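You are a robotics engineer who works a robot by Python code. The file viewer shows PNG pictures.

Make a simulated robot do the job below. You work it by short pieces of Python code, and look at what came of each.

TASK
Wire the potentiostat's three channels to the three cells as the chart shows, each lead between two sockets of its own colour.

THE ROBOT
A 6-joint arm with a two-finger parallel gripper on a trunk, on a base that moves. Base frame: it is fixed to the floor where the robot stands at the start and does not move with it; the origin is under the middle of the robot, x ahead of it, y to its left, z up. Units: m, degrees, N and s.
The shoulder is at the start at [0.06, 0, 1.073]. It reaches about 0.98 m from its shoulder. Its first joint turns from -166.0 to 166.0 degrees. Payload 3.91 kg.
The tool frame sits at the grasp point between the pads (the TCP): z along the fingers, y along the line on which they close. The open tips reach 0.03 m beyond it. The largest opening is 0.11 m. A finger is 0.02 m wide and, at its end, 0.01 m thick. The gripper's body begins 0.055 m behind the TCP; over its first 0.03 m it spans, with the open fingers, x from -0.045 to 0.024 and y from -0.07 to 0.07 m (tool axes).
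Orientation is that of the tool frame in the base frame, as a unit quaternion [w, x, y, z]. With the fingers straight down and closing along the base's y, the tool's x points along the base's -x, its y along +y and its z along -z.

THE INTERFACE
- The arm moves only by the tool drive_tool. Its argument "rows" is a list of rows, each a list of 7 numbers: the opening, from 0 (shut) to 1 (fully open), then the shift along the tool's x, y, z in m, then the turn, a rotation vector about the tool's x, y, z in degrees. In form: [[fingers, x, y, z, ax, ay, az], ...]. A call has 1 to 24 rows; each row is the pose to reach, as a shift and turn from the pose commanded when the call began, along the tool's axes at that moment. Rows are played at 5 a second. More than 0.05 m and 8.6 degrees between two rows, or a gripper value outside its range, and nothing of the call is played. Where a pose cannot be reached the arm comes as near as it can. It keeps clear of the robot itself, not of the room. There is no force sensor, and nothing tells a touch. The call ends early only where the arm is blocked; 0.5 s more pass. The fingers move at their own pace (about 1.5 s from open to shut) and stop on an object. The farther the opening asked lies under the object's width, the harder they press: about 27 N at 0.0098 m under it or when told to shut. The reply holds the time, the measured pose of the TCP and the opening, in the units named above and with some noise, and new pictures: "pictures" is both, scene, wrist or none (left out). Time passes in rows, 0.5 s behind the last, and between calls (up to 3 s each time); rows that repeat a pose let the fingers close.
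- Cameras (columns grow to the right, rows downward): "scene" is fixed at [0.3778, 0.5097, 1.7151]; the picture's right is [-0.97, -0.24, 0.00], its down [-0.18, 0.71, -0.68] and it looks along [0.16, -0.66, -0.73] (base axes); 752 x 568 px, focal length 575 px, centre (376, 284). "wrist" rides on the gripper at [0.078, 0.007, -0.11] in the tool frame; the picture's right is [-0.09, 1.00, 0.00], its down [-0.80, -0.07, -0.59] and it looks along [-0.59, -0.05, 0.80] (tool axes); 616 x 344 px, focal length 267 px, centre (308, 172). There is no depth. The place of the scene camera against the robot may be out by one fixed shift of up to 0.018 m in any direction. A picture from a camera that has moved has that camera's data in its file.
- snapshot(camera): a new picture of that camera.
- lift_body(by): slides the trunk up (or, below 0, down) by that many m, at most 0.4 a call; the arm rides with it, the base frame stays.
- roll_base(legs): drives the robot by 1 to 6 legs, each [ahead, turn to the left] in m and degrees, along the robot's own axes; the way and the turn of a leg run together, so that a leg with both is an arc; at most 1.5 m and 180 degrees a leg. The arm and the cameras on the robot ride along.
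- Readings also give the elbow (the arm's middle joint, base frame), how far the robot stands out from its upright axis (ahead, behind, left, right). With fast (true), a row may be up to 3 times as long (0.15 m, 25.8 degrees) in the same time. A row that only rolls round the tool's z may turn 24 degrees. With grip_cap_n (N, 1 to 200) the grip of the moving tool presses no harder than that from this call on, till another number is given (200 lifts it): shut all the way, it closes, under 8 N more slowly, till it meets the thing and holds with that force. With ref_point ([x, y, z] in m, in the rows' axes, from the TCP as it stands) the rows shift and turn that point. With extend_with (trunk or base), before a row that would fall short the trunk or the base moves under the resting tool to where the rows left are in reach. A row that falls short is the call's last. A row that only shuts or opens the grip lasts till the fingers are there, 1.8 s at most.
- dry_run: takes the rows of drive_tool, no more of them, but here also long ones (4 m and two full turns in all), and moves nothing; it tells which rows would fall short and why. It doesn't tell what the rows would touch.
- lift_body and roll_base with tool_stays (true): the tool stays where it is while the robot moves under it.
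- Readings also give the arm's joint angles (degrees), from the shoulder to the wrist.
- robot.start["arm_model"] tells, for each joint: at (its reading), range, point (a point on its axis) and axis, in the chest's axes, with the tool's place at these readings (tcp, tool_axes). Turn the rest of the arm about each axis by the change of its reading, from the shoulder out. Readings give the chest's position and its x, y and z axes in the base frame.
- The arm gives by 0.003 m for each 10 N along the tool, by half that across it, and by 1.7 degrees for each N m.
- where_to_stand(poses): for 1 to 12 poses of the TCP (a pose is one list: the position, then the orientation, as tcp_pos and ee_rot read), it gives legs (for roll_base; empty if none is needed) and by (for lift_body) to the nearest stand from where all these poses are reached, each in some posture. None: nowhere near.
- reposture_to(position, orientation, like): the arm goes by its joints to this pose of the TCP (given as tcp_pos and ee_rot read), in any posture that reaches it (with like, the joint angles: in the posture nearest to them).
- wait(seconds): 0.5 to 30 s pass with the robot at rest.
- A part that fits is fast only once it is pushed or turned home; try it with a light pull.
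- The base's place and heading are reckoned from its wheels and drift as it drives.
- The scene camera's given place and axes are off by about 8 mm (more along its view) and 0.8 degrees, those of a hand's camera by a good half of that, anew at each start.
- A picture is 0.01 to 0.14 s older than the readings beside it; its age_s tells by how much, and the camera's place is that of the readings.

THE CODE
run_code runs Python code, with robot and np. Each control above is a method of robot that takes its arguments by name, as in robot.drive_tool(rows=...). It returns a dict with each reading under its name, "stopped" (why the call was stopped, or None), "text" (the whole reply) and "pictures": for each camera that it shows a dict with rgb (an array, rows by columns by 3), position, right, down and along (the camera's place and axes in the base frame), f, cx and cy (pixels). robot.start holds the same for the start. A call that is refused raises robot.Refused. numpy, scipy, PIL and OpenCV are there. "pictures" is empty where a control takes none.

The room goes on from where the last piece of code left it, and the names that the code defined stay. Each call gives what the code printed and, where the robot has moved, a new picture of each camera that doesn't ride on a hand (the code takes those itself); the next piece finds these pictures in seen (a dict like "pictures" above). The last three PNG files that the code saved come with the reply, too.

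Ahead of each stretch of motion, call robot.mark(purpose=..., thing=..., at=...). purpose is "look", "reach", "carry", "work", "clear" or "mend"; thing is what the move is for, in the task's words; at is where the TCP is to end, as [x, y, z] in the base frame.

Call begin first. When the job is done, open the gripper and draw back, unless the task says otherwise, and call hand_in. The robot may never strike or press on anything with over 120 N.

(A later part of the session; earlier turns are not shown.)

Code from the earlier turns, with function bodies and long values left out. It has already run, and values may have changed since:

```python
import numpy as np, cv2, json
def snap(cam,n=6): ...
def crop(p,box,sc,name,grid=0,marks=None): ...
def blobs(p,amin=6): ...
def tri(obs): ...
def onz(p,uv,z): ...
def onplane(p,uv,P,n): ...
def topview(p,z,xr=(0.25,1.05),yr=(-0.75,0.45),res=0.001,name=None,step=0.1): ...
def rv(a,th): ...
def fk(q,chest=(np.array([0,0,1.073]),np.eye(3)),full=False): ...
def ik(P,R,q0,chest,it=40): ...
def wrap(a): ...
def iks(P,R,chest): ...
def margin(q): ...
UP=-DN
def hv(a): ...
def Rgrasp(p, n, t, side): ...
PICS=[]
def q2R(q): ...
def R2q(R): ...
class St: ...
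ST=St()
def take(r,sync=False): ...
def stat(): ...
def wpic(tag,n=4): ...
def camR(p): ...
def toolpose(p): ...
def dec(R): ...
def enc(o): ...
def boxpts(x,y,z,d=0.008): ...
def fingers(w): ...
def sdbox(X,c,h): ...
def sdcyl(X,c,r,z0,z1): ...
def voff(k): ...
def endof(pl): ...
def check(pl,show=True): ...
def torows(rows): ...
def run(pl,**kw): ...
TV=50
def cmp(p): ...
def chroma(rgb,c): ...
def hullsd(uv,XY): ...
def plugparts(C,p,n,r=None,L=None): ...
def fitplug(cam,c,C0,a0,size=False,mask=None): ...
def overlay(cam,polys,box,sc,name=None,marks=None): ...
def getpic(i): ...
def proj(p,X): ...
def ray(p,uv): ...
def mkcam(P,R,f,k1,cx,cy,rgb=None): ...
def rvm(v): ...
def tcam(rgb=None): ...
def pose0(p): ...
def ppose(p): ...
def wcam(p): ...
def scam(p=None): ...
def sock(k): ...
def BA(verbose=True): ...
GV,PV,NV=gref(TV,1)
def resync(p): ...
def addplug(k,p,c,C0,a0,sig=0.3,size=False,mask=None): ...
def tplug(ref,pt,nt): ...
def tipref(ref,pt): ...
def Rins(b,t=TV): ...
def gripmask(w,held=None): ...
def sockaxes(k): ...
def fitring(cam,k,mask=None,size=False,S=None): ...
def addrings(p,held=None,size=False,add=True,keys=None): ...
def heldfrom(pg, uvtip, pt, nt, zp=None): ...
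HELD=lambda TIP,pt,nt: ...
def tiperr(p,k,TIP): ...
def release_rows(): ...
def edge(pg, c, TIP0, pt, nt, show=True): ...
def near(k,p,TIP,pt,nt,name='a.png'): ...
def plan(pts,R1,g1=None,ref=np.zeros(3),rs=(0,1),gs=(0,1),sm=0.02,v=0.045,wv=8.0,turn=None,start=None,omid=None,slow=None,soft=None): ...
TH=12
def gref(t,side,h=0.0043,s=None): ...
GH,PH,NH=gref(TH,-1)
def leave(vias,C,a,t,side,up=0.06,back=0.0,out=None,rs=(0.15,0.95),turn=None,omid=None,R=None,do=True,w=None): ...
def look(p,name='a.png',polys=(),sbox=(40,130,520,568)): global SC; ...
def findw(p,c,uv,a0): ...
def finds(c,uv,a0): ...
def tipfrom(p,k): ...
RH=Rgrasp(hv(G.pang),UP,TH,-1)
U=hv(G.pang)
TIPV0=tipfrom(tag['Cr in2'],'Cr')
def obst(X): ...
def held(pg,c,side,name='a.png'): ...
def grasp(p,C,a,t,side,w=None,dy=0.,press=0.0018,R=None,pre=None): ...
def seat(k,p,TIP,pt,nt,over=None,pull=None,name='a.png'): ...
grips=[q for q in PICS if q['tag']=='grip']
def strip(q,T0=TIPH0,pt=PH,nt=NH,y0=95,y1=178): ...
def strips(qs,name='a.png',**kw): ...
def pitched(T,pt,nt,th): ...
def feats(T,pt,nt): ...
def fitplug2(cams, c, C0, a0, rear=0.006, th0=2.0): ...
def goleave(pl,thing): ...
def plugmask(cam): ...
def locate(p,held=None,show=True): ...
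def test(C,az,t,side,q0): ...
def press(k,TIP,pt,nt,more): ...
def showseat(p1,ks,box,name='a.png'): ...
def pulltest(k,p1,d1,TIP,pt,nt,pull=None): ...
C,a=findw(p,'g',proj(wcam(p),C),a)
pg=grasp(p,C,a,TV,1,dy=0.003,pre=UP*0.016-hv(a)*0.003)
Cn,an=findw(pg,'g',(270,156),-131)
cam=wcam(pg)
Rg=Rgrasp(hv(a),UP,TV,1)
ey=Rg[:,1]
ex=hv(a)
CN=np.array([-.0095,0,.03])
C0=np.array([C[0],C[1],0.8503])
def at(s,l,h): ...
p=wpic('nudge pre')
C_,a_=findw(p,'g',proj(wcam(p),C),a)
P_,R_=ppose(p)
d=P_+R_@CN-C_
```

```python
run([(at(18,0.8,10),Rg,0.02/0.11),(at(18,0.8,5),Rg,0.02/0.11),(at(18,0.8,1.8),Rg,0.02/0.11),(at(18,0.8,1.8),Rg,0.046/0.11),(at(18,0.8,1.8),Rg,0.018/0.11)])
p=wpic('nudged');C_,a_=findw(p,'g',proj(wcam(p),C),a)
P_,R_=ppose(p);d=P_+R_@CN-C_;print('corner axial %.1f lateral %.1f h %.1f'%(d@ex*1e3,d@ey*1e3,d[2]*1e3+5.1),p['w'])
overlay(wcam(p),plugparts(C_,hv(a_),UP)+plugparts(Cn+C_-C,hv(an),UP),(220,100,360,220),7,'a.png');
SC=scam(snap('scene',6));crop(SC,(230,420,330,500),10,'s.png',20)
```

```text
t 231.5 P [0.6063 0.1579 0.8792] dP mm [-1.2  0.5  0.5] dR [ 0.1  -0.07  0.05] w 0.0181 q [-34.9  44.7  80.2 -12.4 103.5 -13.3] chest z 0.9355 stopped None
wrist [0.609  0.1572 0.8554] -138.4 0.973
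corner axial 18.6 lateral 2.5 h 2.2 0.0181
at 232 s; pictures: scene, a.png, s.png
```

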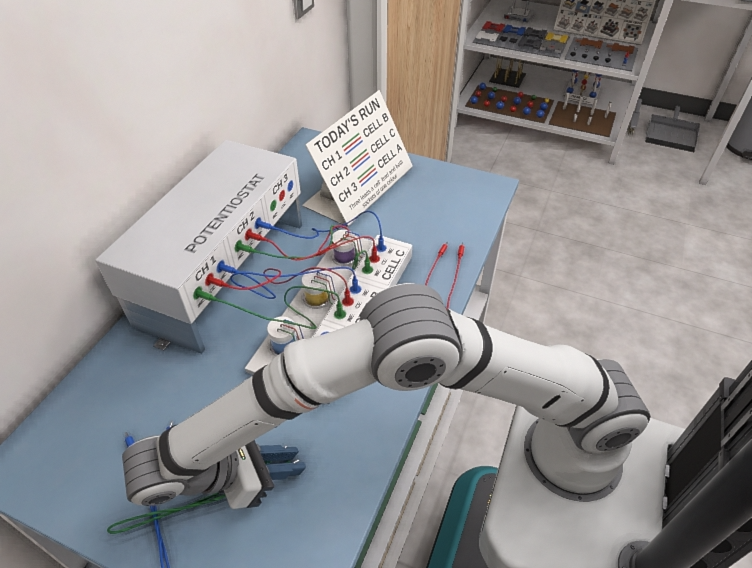

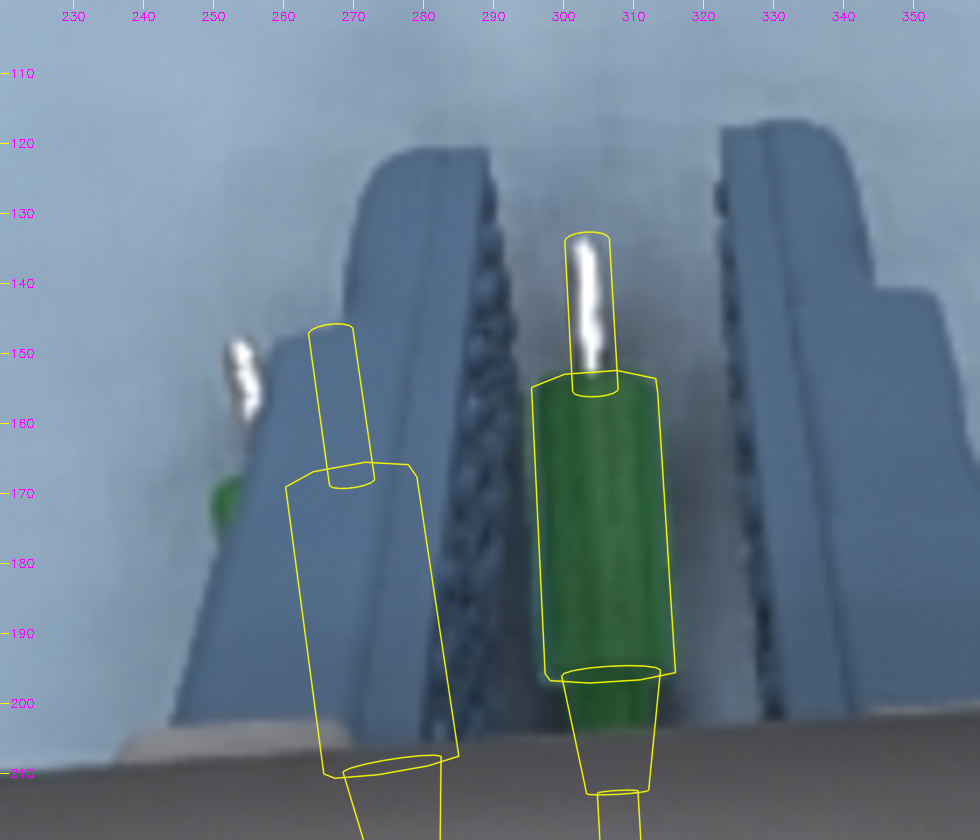

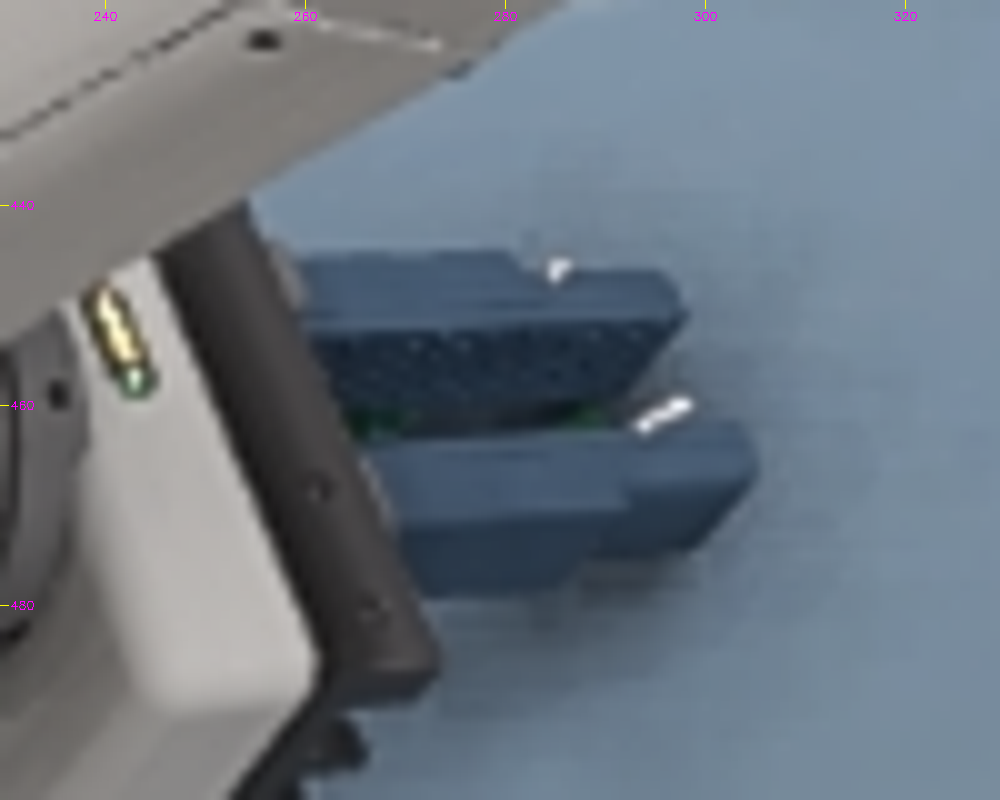

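```python
robot.mark(purpose='reach',thing=ST.thing,at=at(-3,0.4,0).tolist())
g=0.018/0.11
run([(at(14,0.4,2),Rg,g),(at(5,0.4,2),Rg,g),(at(-2.5,0.4,1.5),Rg,g),(at(-3.2,0.2,-1.1),Rg,g),(at(-3.2,0.0,-1.1),Rg,0.0)])
pg=wpic('grip');P_,R_=ppose(pg);print('corner h %.1f'%(((P_+R_@CN)[2]-0.8503)*1e3))
TIP=held(pg,'g',1)
strips([PICS[4],grips[0],pg],'b.png',T0=TIPV0,pt=PV,nt=NV,y0=95,y1=185)
```

```text
t 233.5 P [0.6222 0.1715 0.8776] dP mm [-1.7  0.6  1.8] dR [ 0.14 -0.05  0.15] w 0.0101 q [-35.3  47.8  74.8 -12.2 105.9 -13.5] chest z 0.9355 stopped None
corner h -0.2
axial shift mm 0.9 w 0.0101
at 233 s; pictures: scene, a.png, b.png
```

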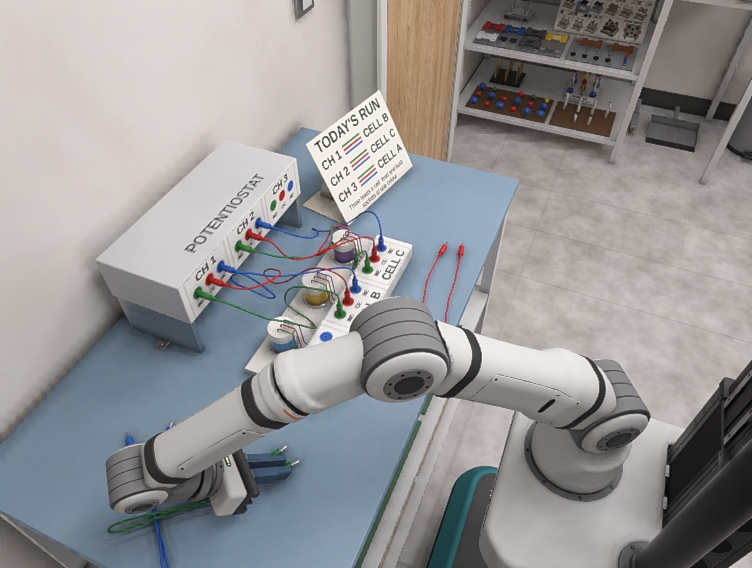

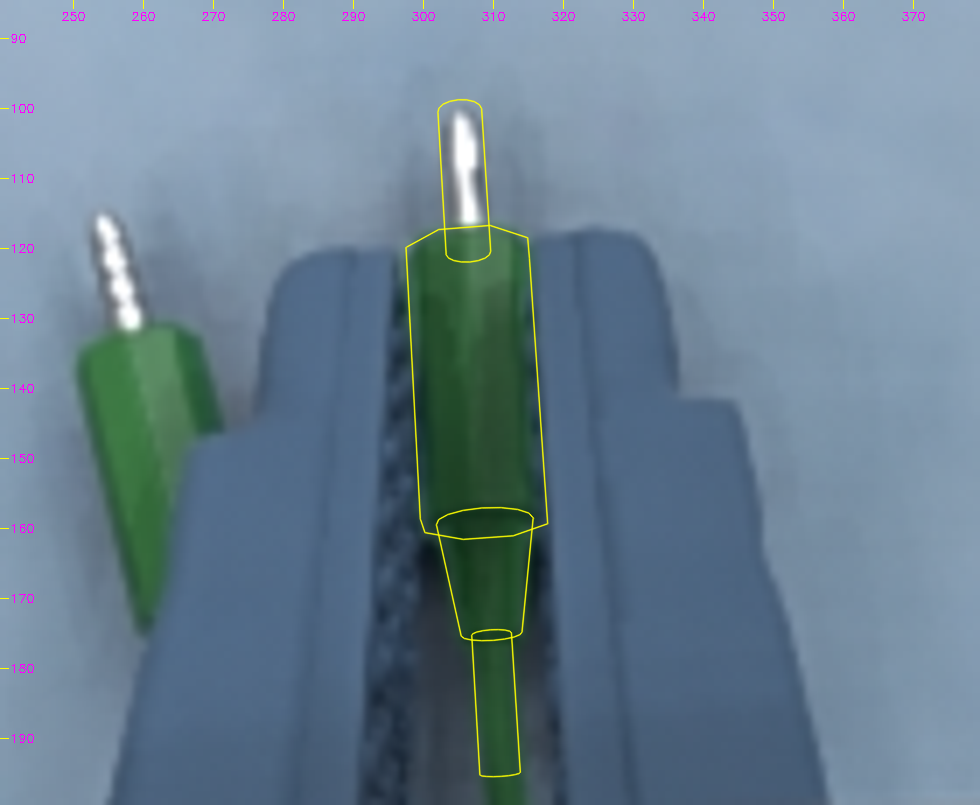

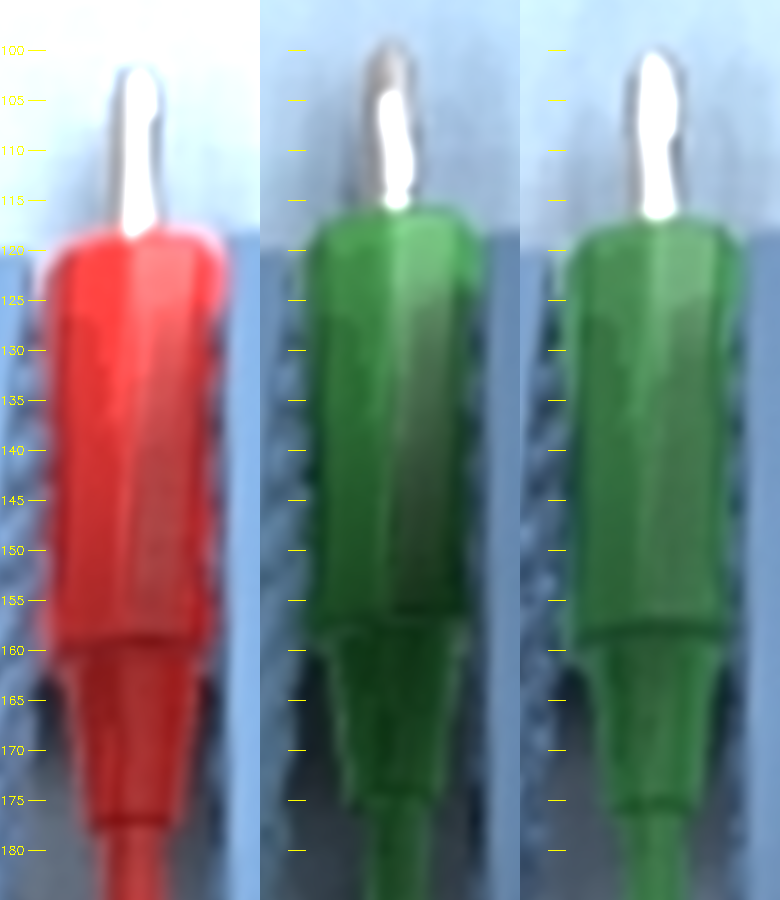

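```python
S=sock('Ag');here=ST.CP+ST.CR@TIP;print(S,here)
for b in (-15,-18,-21,18):
    pl=plan([here+UP*0.06,np.array([0.61,0.04,0.965]),S+UP*0.05,S+UP*0.005],Rins(b),ref=TIP,rs=(0.08,0.8),sm=0.015,slow=0.008,soft=0.015);print(b,end=' ');check(pl)
```

```text
[ 0.6218 -0.0138  0.8851] [0.589  0.1398 0.8537]
-15 rows 17 turn 0 margin 7 err 0.0000 min|j6| 15 dq [4, 5, 5, 11, 10, 11] qend [-16, 0, 136, -68, 15, 84] close: {'f:table': 18, 'f:panel': 22}
-18 rows 17 turn 0 margin 7 err 0.0000 min|j6| 18 dq [4, 5, 5, 10, 9, 11] qend [-17, 1, 136, -68, 18, 88] close: {'f:table': 18, 'f:panel': 22}
-21 rows 18 turn 0 margin 7 err 0.0000 min|j6| 21 dq [3, 4, 5, 10, 9, 11] qend [-18, 1, 135, -68, 21, 91] close: {'f:table': 17, 'f:panel': 22}
18 rows 16 turn 0 margin 7 err 0.0000 min|j6| 18 dq [6, 6, 5, 21, 9, 23] qend [0, 1, 135, 68, 18, -88] close: {'f:table': 17, 'f:panel': 22}
at 233 s; pictures: none, as the robot has not moved
```

```python
pl=plan([here+UP*0.06,np.array([0.61,0.04,0.965]),S+UP*0.05,S+UP*0.005],Rins(-18),ref=TIP,rs=(0.08,0.8),sm=0.015,slow=0.008,soft=0.015);check(pl)
robot.mark(purpose='carry',thing='last green lead plug to CELL A WE socket',at=pl['rows'][-1][0].tolist())
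run(pl);p=wpic('pre Ag');near('Ag',p,TIP,PV,NV)
```

```text
rows 17 turn 0 margin 7 err 0.0000 min|j6| 18 dq [4, 5, 5, 10, 9, 11] qend [-17, 1, 136, -68, 18, 88] close: {'f:table': 18, 'f:panel': 22}
t 237.9 P [ 0.6003 -0.0058  0.9387] dP mm [-0.5  1.2  1.9] dR [ 0.04  0.08 -0.24] w 0.0101 q [-17.5   0.4 135.5 -66.9  18.1  87. ] chest z 0.9355 stopped None
pre Ag d [-0.3  0.3 -0.5  0.6 -0.1 -0.1] {'Ag': [0.1, -0.0], 'Ar': [0.0, 0.1], 'Ab': [-0.1, 0.0], 'Bg': [0.0, -0.2], 'Br': [0.1, -0.2], 'Bb': [0.2, -0.2]}
tip-socket mm: along row 0.88, across -1.29, off face 5.90
at 238 s; pictures: scene, a.png
```

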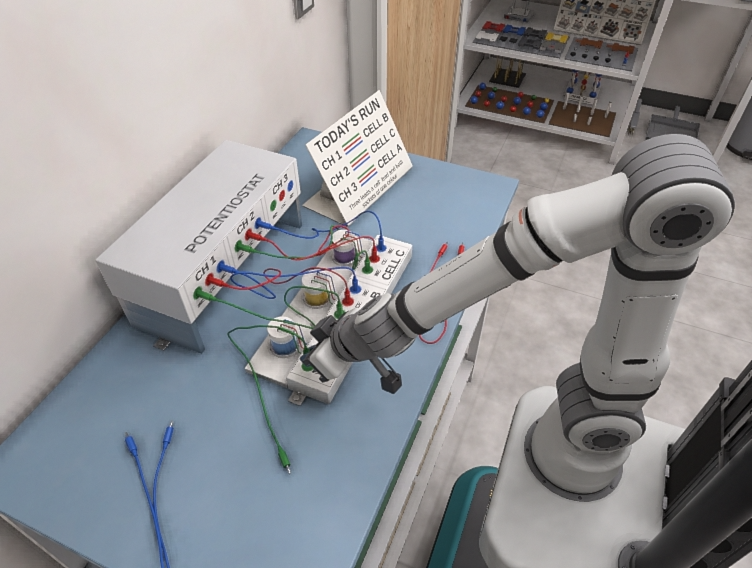

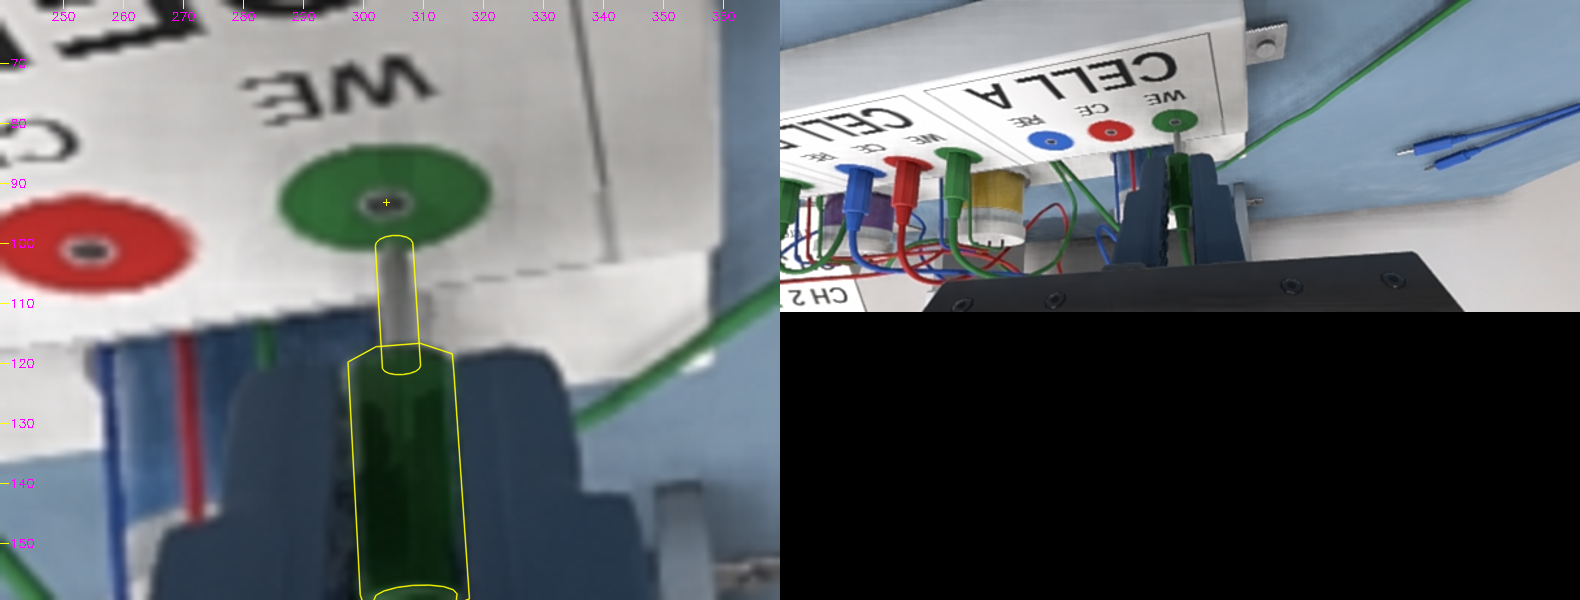

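```python
def seat2(k,p,TIP,pt,nt,ks,over=None):
    H=k[0] in '123';over=over or (0.0042 if H else 0.0055)
    resync(p);S=sock(k);n=sockaxes(k)[2];R=ST.CR.copy();Rm=ppose(p)[1];d=ST.CP+Rm@TIP-S;h0=d@n;lat=np.linalg.norm(d-h0*n)
    robot.mark(purpose='work',thing=ST.thing+' into its socket',at=(S-n*0.014-R@TIP).tolist())
    hs=([h0-0.0005] if lat>0.0015 else [])+[(h0+0.001)/2,0.001,-0.002,-0.006,-0.010,-0.014,-0.014-over*0.7,-0.014-over]
    run([(S+n*h-Rm@TIP,R,0.0) for h in hs]);p1=wpic(k+' in');locate(p1,HELD(TIP,pt,nt),False);d1=tiperr(p1,k,TIP)
    if -0.0134<d1@n<-0.0115: p1,d1=press(k,TIP,pt,nt,0.0025)
    if d1@n<=-0.0134: p1=pulltest(k,p1,d1,TIP,pt,nt)
    else: print('NOT HOME')
    showseat(p1,ks,(225,90,390,190));return p1,d1
p1,d1=seat2('Ag',p,TIP,PV,NV,('Ag',))
SC=scam(snap('scene',10))
C,a=finds('g',(284,458),128)
test(C,round(a),TH,-1,[-20,20,110,0,50,-110])
crop(SC,(180,290,380,490),6,'s.png',20)
```

```text
t 240.1 P [ 0.6012 -0.0076  0.9166] dP mm [ 0.4 -0.6  4.2] dR [ 0.08 -0.51  0.06] w 0.0101 q [-17.2   3.  137.1 -81.6  16.7 101.9] chest z 0.9357 stopped None
tip-socket mm: along row -0.15, across 0.35, off face -14.15
t 240.8 P [ 0.6017 -0.0077  0.9169] dP mm [ 0.9 -0.7 -2.4] dR [ 0.23  0.19 -0.04] w 0.0101 q [-17.2   2.7 136.8 -77.4  16.7  97.8] chest z 0.9359 stopped None
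tip-socket mm: along row -0.08, across 0.27, off face -14.08
SEATED
scene [0.6141 0.1422 0.8554] 128.4 0.946
[0.614 0.142 0.855] 128 12 -1 [ -22   23  106   13   56 -122] m 41 e 0.0000 {}
at 241 s; pictures: scene, a.png, s.png
```

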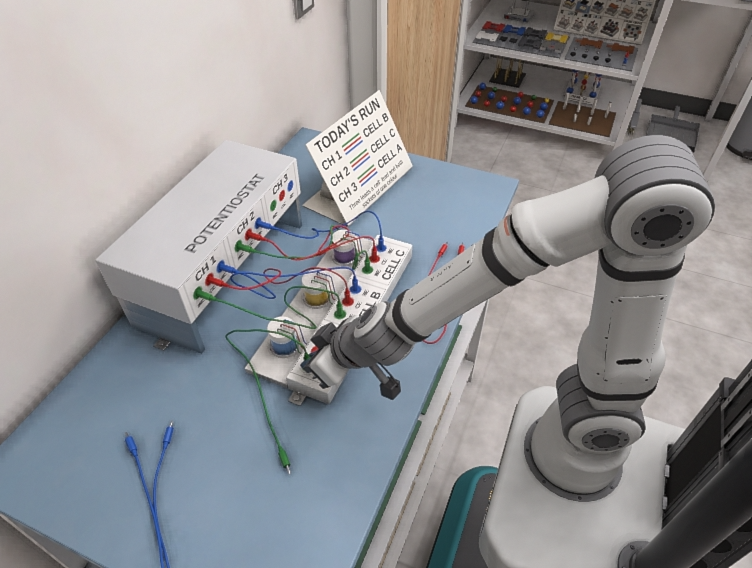

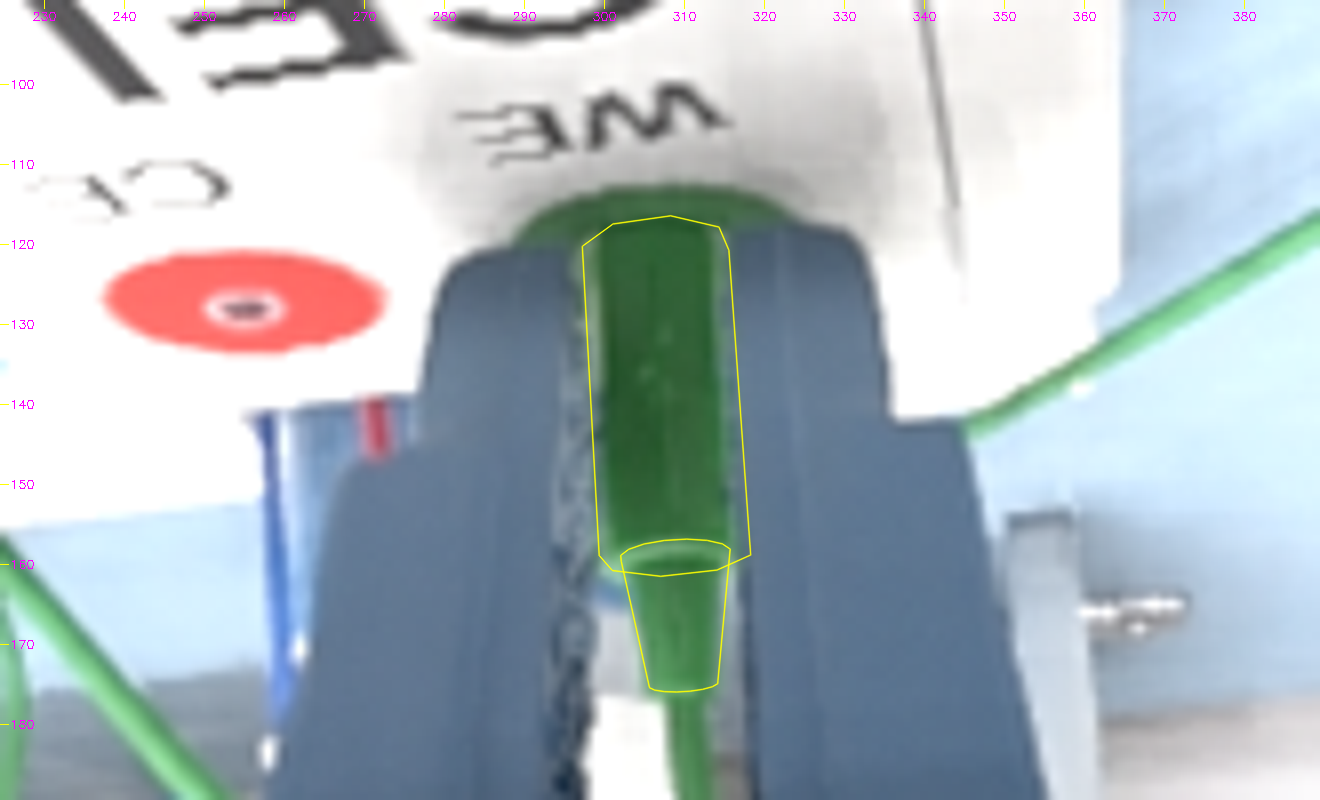

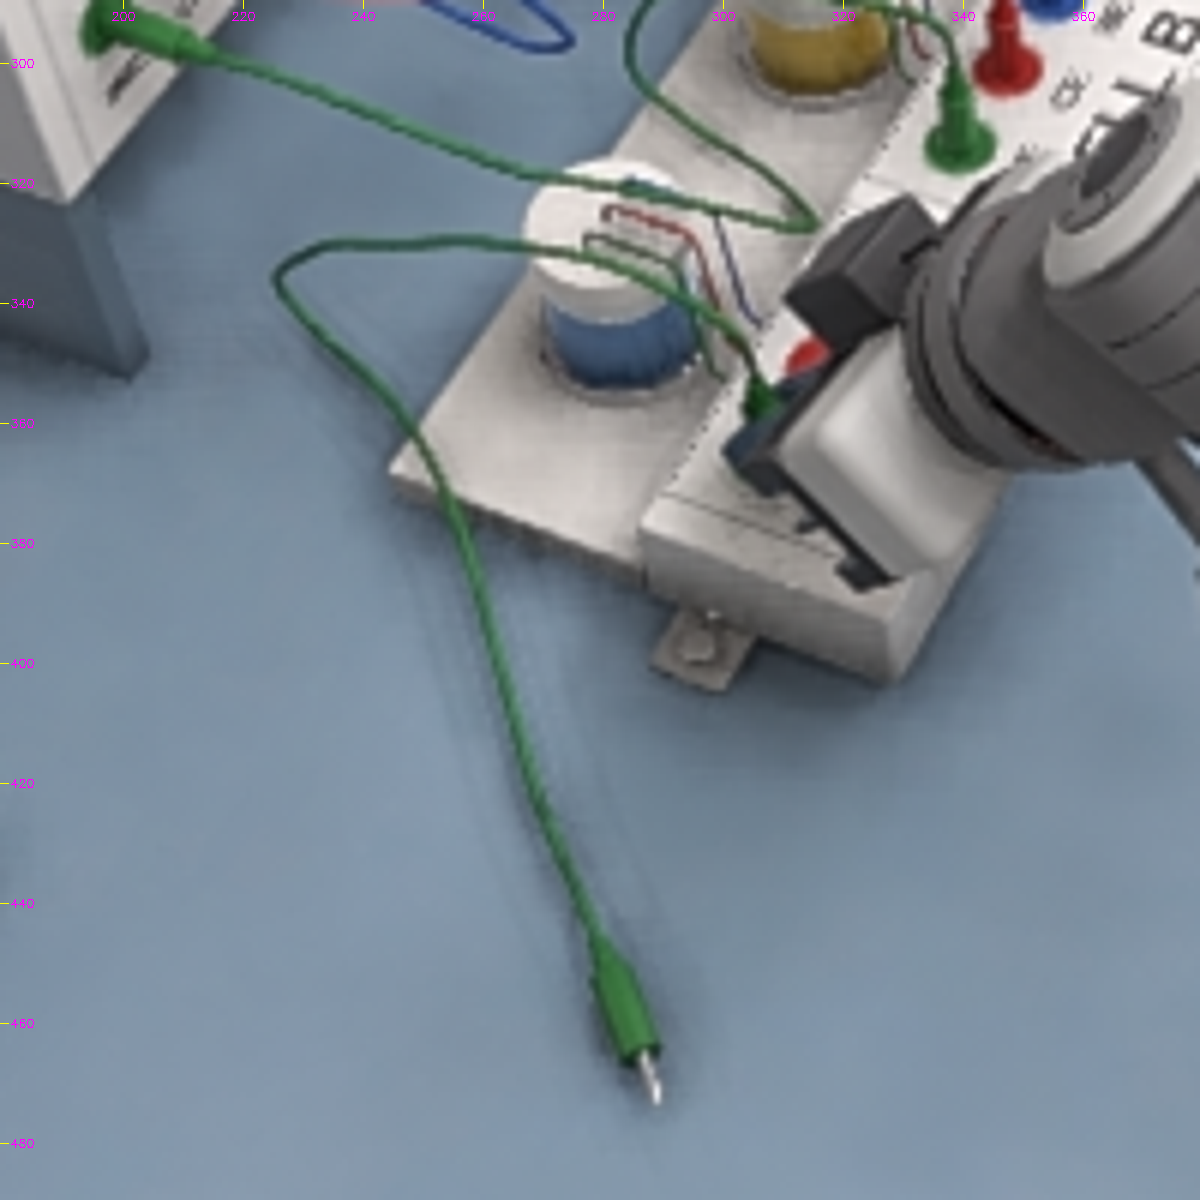

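```python
pl=leave([np.array([0.57,0.08,0.97])],C,a,TH,-1,up=0.045,back=0.005,w=0.026,rs=(0.22,0.97))
for r in pl['rows']: print(np.round(r[0],3),end=' ')
print(np.round(pl['Q']).astype(int))
assert pl['m']>3
```

```text
rows 22 turn 0 margin 9 err 0.0000 min|j6| 18 dq [2, 5, 2, 12, 3, 18] qend [-22, 20, 102, 12, 63, -122] close: {'f:panel': 21, 'f:plugs': 9}
[ 0.59  -0.004  0.935] [0.573 0.003 0.961] [0.565 0.009 0.974] [0.562 0.015 0.981] [0.561 0.023 0.985] [0.56  0.031 0.988] [0.56  0.039 0.99 ] [0.56  0.047 0.991] [0.561 0.055 0.992] [0.562 0.063 0.993] [0.564 0.069 0.992] [0.567 0.076 0.991] [0.57  0.082 0.988] [0.574 0.087 0.984] [0.578 0.092 0.98 ] [0.583 0.097 0.974] [0.589 0.101 0.968] [0.595 0.106 0.961] [0.601 0.112 0.954] [0.608 0.118 0.946] [0.615 0.126 0.936] [0.622 0.133 0.927] [[ -18   -1  137  -70   18   91]
 [ -20   -6  138  -58   22   80]
 [ -21   -8  136  -46   24   61]
 [ -21   -8  134  -38   27   46]
 [ -22   -8  133  -31   30   33]
 [ -22   -8  131  -26   33   21]
 [ -23   -7  129  -22   35   10]
 [ -23   -6  127  -18   38    0]
 [ -23   -5  125  -15   40  -10]
 [ -24   -4  124  -12   43  -20]
 [ -24   -2  122   -9   45  -29]
 [ -24   -1  120   -7   47  -39]
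 [ -23    1  119   -4   49  -48]
 [ -23    2  117   -2   51  -57]
 [ -23    4  115    0   53  -67]
 [ -22    6  113    3   54  -76]
 [ -22    9  112    5   56  -85]
 [ -22   11  110    6   58  -94]
 [ -22   13  108    8   59 -102]
 [ -21   16  106   10   61 -111]
 [ -21   19  104   12   63 -119]
 [ -22   20  102   12   63 -122]]
at 241 s; pictures: none, as the robot has not moved
```

```python
p=goleave(pl,'last green lead second plug')
C,a=findw(p,'g',proj(wcam(p),C),a)
look(p,'a.png',plugparts(C,hv(a),UP)[:1])
```

```text
t 242.5 P [0.5657 0.0083 0.9766] dP mm [ 0.6 -0.6  2.5] dR [ 0.06 -0.01 -0.27] w 0.0259 q [-20.5  -7.7 135.8 -45.5  24.7  60.5] chest z 0.9361 stopped None
t 246.7 P [0.6218 0.1316 0.9284] dP mm [ 0.3 -1.3  1. ] dR [ 0.08  0.33 -0.13] w 0.0259 q [ -21.7   20.8  101.9   12.3   63.4 -121.7] chest z 0.9353 stopped None
wrist [0.6128 0.1436 0.8554] 128.6 0.96
at 247 s; pictures: scene, a.png, s.png
```

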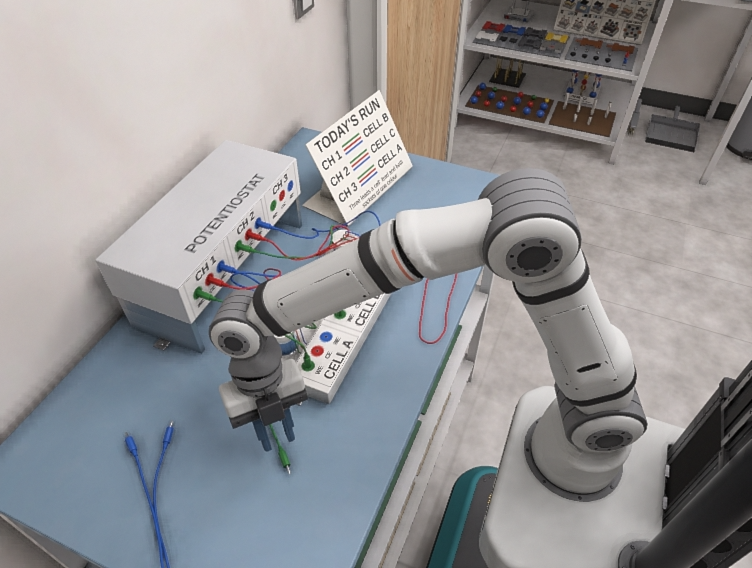

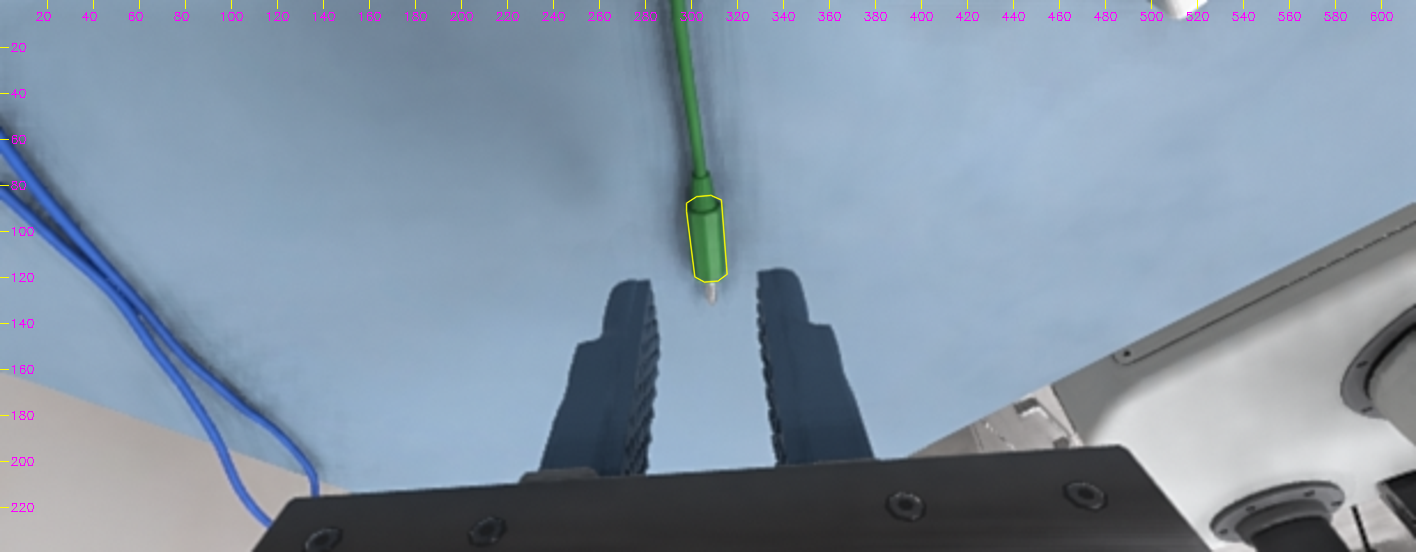

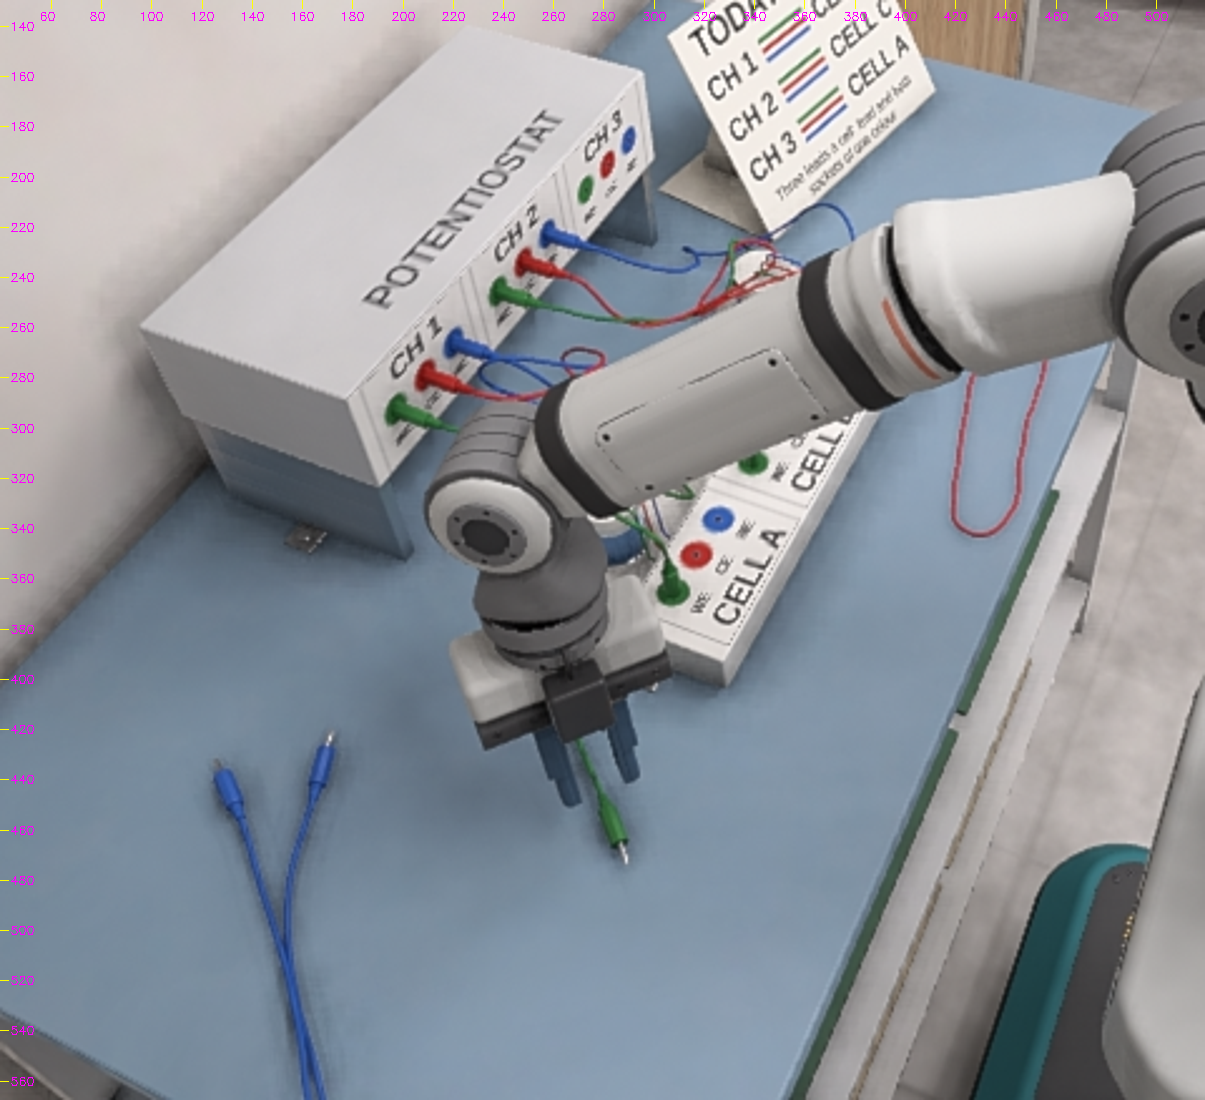

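```python
pg=grasp(p,C,a,TH,-1)
TIP=held(pg,'g',-1)
strips([grips[1],grips[2],pg],'b.png')
```

```text
rows 1 turn 0 margin 42 err 0.0000 min|j6| 59 dq [1, 1, 3, 0, 4, 0] qend [-23, 22, 105, 13, 59, -122] close: {'f:table': 19}
rows 3 turn 0 margin 41 err 0.0000 min|j6| 56 dq [0, 1, 1, 0, 1, 0] qend [-23, 24, 106, 13, 56, -123] close: {'f:table': -1}
t 249.0 P [0.6177 0.1396 0.8813] dP mm [1.4 0.9 0.8] dR [ 0.24  0.4  -0.32] w 0.01 q [ -22.6   23.6  105.7   13.3   56.7 -122.5] chest z 0.9353 stopped None
corner height over table mm -0.5
axial shift mm -0.4 w 0.01
at 249 s; pictures: scene, a.png, b.png
```

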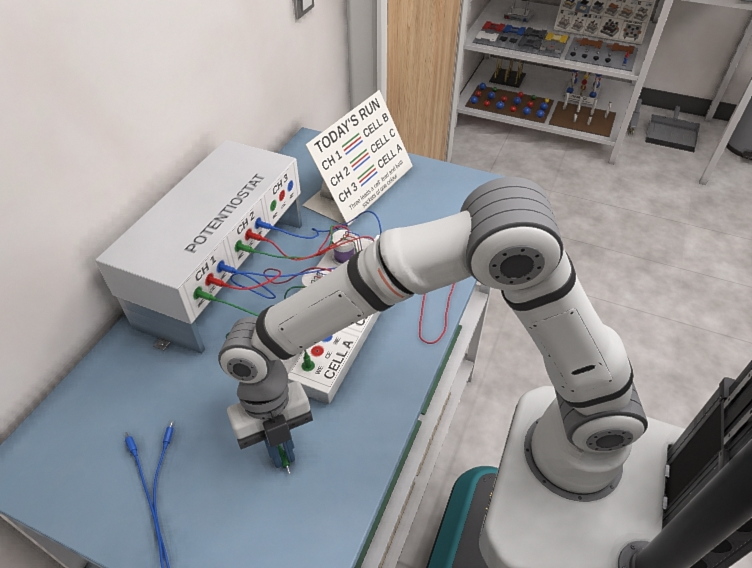

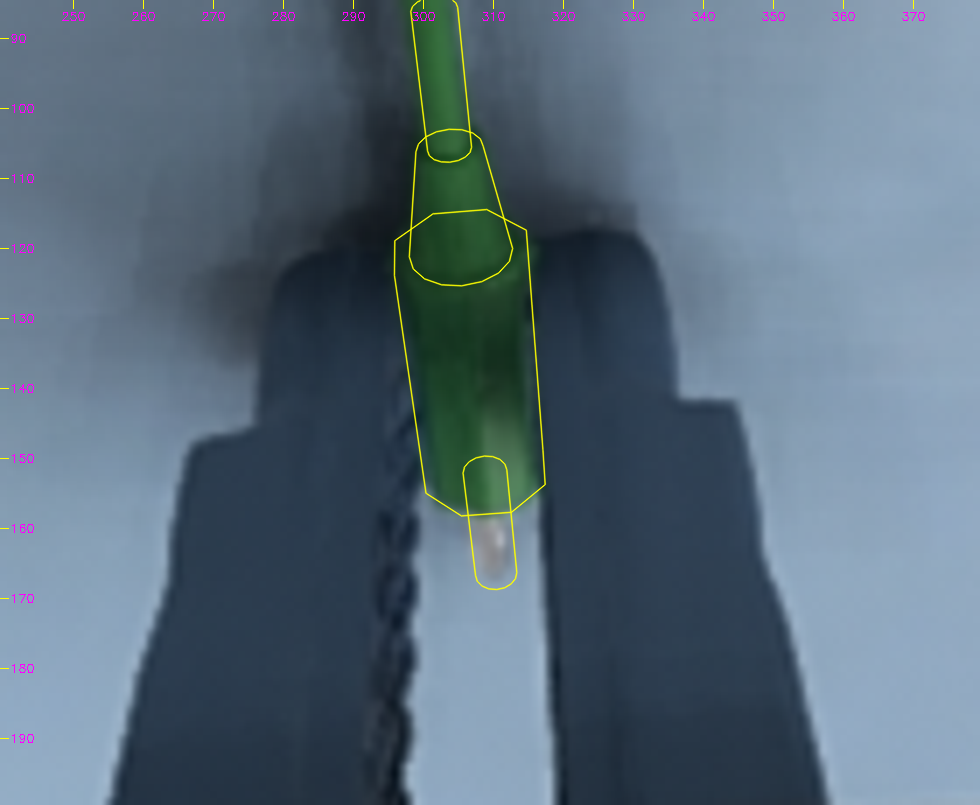

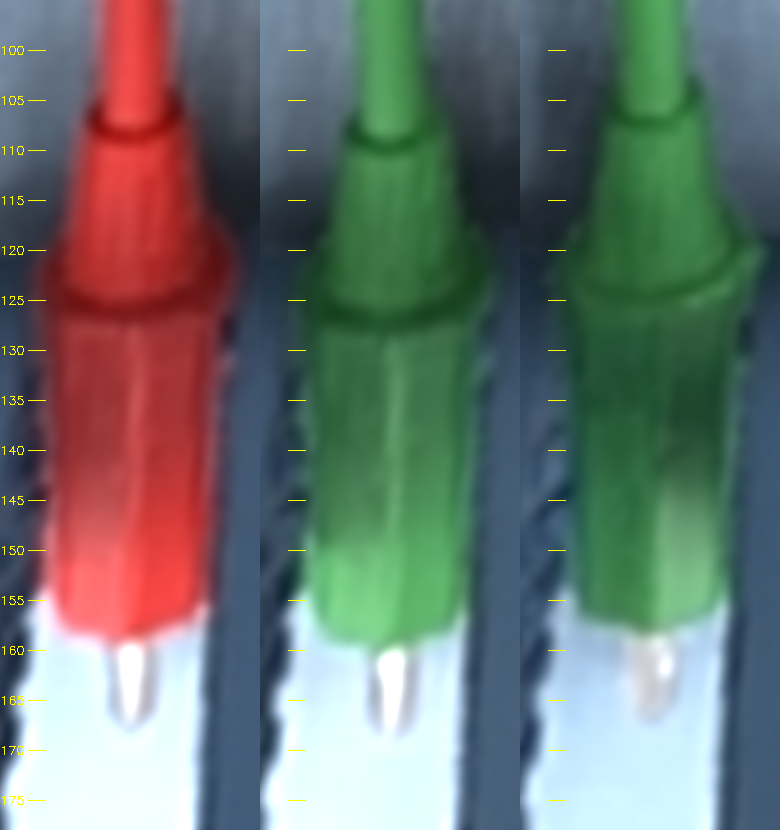

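```python
S=sock('3g');here=ST.CP+ST.CR@TIP;print(S,here)
pl=plan([here+UP*0.06+hv(0)*0.02,np.array([0.76,0.10,1.04]),np.array([0.815,-0.03,1.075]),np.array([0.785,-0.17,1.075]),S-U*0.025+UP*0.07,S-U*0.033+UP*0.01,S-U*0.025,S-U*0.005],RH,ref=TIP,rs=(0.03,0.55),sm=0.016,slow=0.008,soft=0.015);check(pl)
A0=sock('Ag')+UP*0.036
for r in pl['rows']: print(np.round(r[0]+r[1]@TIP,3),round(np.linalg.norm(r[0]+r[1]@(TIP-PH*0.05)-A0),2),end='; ')
```

```text
[ 0.7747 -0.2951  0.9847] [0.5957 0.1646 0.854 ]
rows 28 turn 0 margin 37 err 0.0000 min|j6| 59 dq [4, 2, 6, 1, 6, 8] qend [17, 31, 73, 4, 65, -17] close: {'f:table': 17, 'f:pot': 22}
[0.602 0.165 0.872] 0.15; [0.612 0.164 0.9  ] 0.14; [0.626 0.16  0.922] 0.13; [0.642 0.153 0.937] 0.13; [0.658 0.146 0.951] 0.12; [0.673 0.139 0.964] 0.13; [0.687 0.133 0.977] 0.13; [0.701 0.126 0.989] 0.14; [0.715 0.12  1.   ] 0.14; [0.728 0.114 1.012] 0.15; [0.741 0.108 1.024] 0.16; [0.754 0.1   1.034] 0.17; [0.764 0.088 1.042] 0.18; [0.772 0.072 1.047] 0.18; [0.78  0.054 1.052] 0.18; [0.788 0.035 1.058] 0.19; [0.796 0.014 1.063] 0.19; [ 0.806 -0.009  1.069] 0.2; [ 0.811 -0.038  1.074] 0.21; [ 0.805 -0.079  1.075] 0.21; [ 0.795 -0.122  1.075] 0.22; [ 0.786 -0.164  1.074] 0.24; [ 0.775 -0.206  1.069] 0.26; [ 0.763 -0.247  1.062] 0.28; [ 0.75  -0.286  1.048] 0.3; [ 0.746 -0.29   1.006] 0.29; [ 0.759 -0.292  0.987] 0.29; [ 0.77  -0.294  0.985] 0.3;
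at 249 s; pictures: none, as the robot has not moved
```

```python
robot.mark(purpose='carry',thing='last green lead second plug to CH 3 WE socket',at=pl['rows'][-1][0].tolist())
run(pl);p=wpic('pre 3g');near('3g',p,TIP,PH,NH)
```

```text
t 255.6 P [ 0.7358 -0.2881  1.01  ] dP mm [-1.4  0.3 -1.2] dR [ 0.04  0.   -0.19] w 0.01 q [ 17.4  30.4  73.3   3.7  64.8 -17.3] chest z 0.9353 stopped None
pre 3g d [-0.  -0.1  1.   0.  -0.   0. ] {'1b': [0.0, -0.0], '2g': [0.1, 0.1], '2r': [0.0, -0.0], '2b': [-0.0, 0.0], '3b': [-0.0, 0.0]}
tip-socket mm: along row -1.08, across 0.16, off face 5.70
at 256 s; pictures: scene, a.png
```

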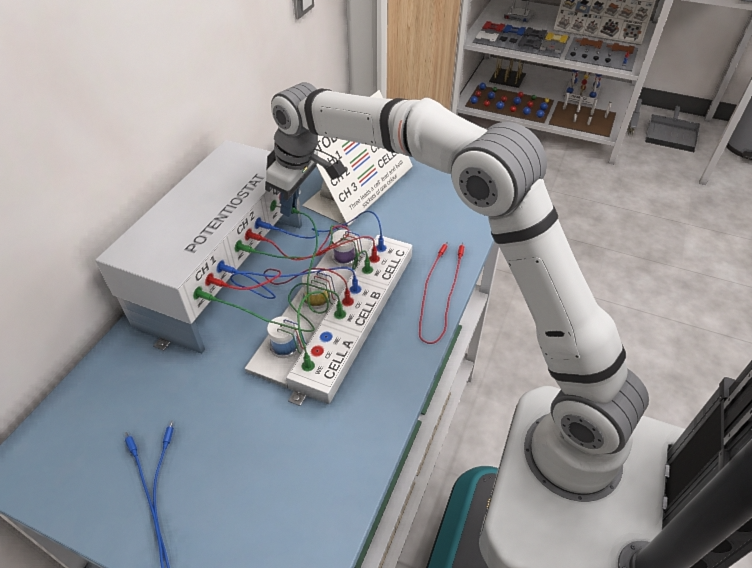

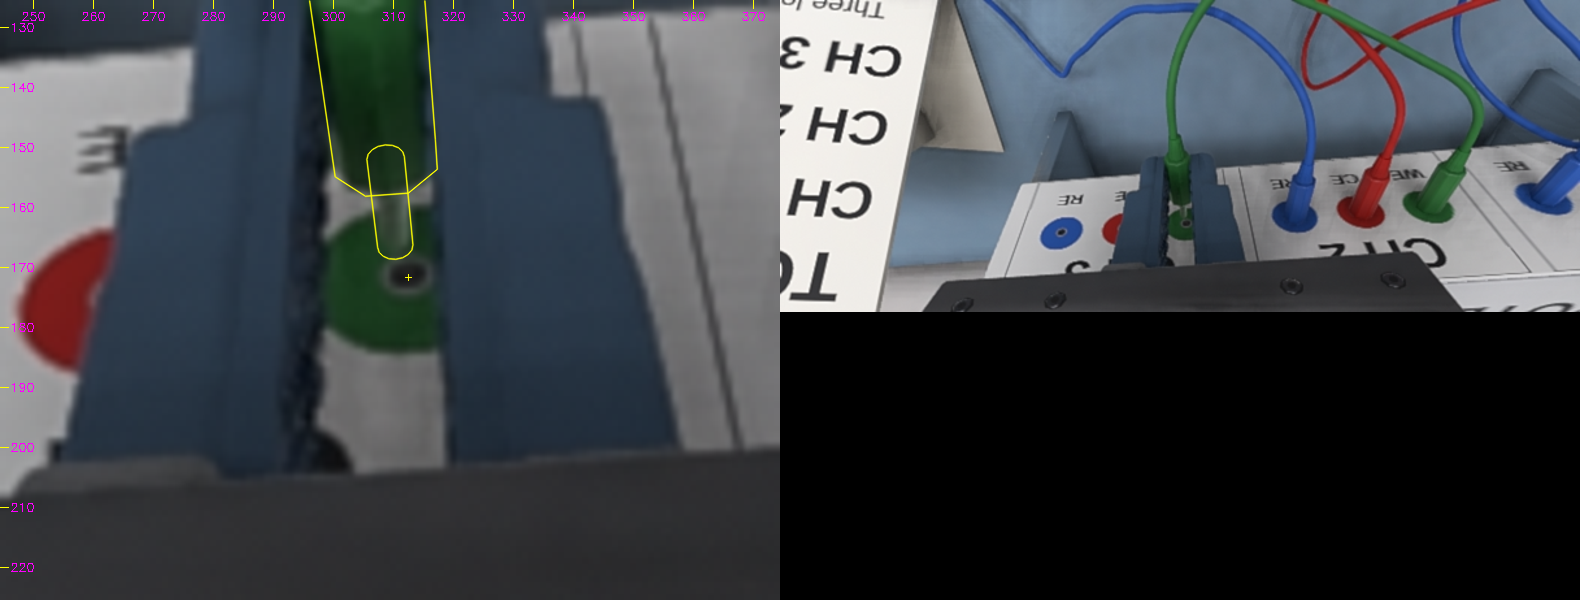

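```python
p1,d1=seat2('3g',p,TIP,PH,NH,('3g','2b'))
SC=scam(snap('scene',12))
Cc,ac=finds('r',(442.7,248.7),-102);Cd,ad=finds('r',(460.8,249.6),-89)
crop(SC,(220,170,490,400),5,'s.png',20)
```

```text
t 257.5 P [ 0.7558 -0.2922  1.0113] dP mm [-4.2  0.2  0.1] dR [ 0.22  0.57 -0.29] w 0.01 q [ 16.7  34.1  67.    3.3  68.  -16.2] chest z 0.9349 stopped None
tip-socket mm: along row -0.03, across 0.27, off face -13.53
t 258.0 P [ 0.7554 -0.2921  1.0108] dP mm [ 1.  -0.7 -0.4] dR [-0.21 -0.43 -0.33] w 0.01 q [ 16.8  33.2  68.6   3.4  66.3 -16.4] chest z 0.9361 stopped None
tip-socket mm: along row 0.00, across 0.29, off face -13.52
SEATED
scene [ 0.4432 -0.3832  0.8554] -102.8 0.962
scene [ 0.405  -0.388   0.8554] -90.2 0.96
at 258 s; pictures: scene, a.png, s.png
```

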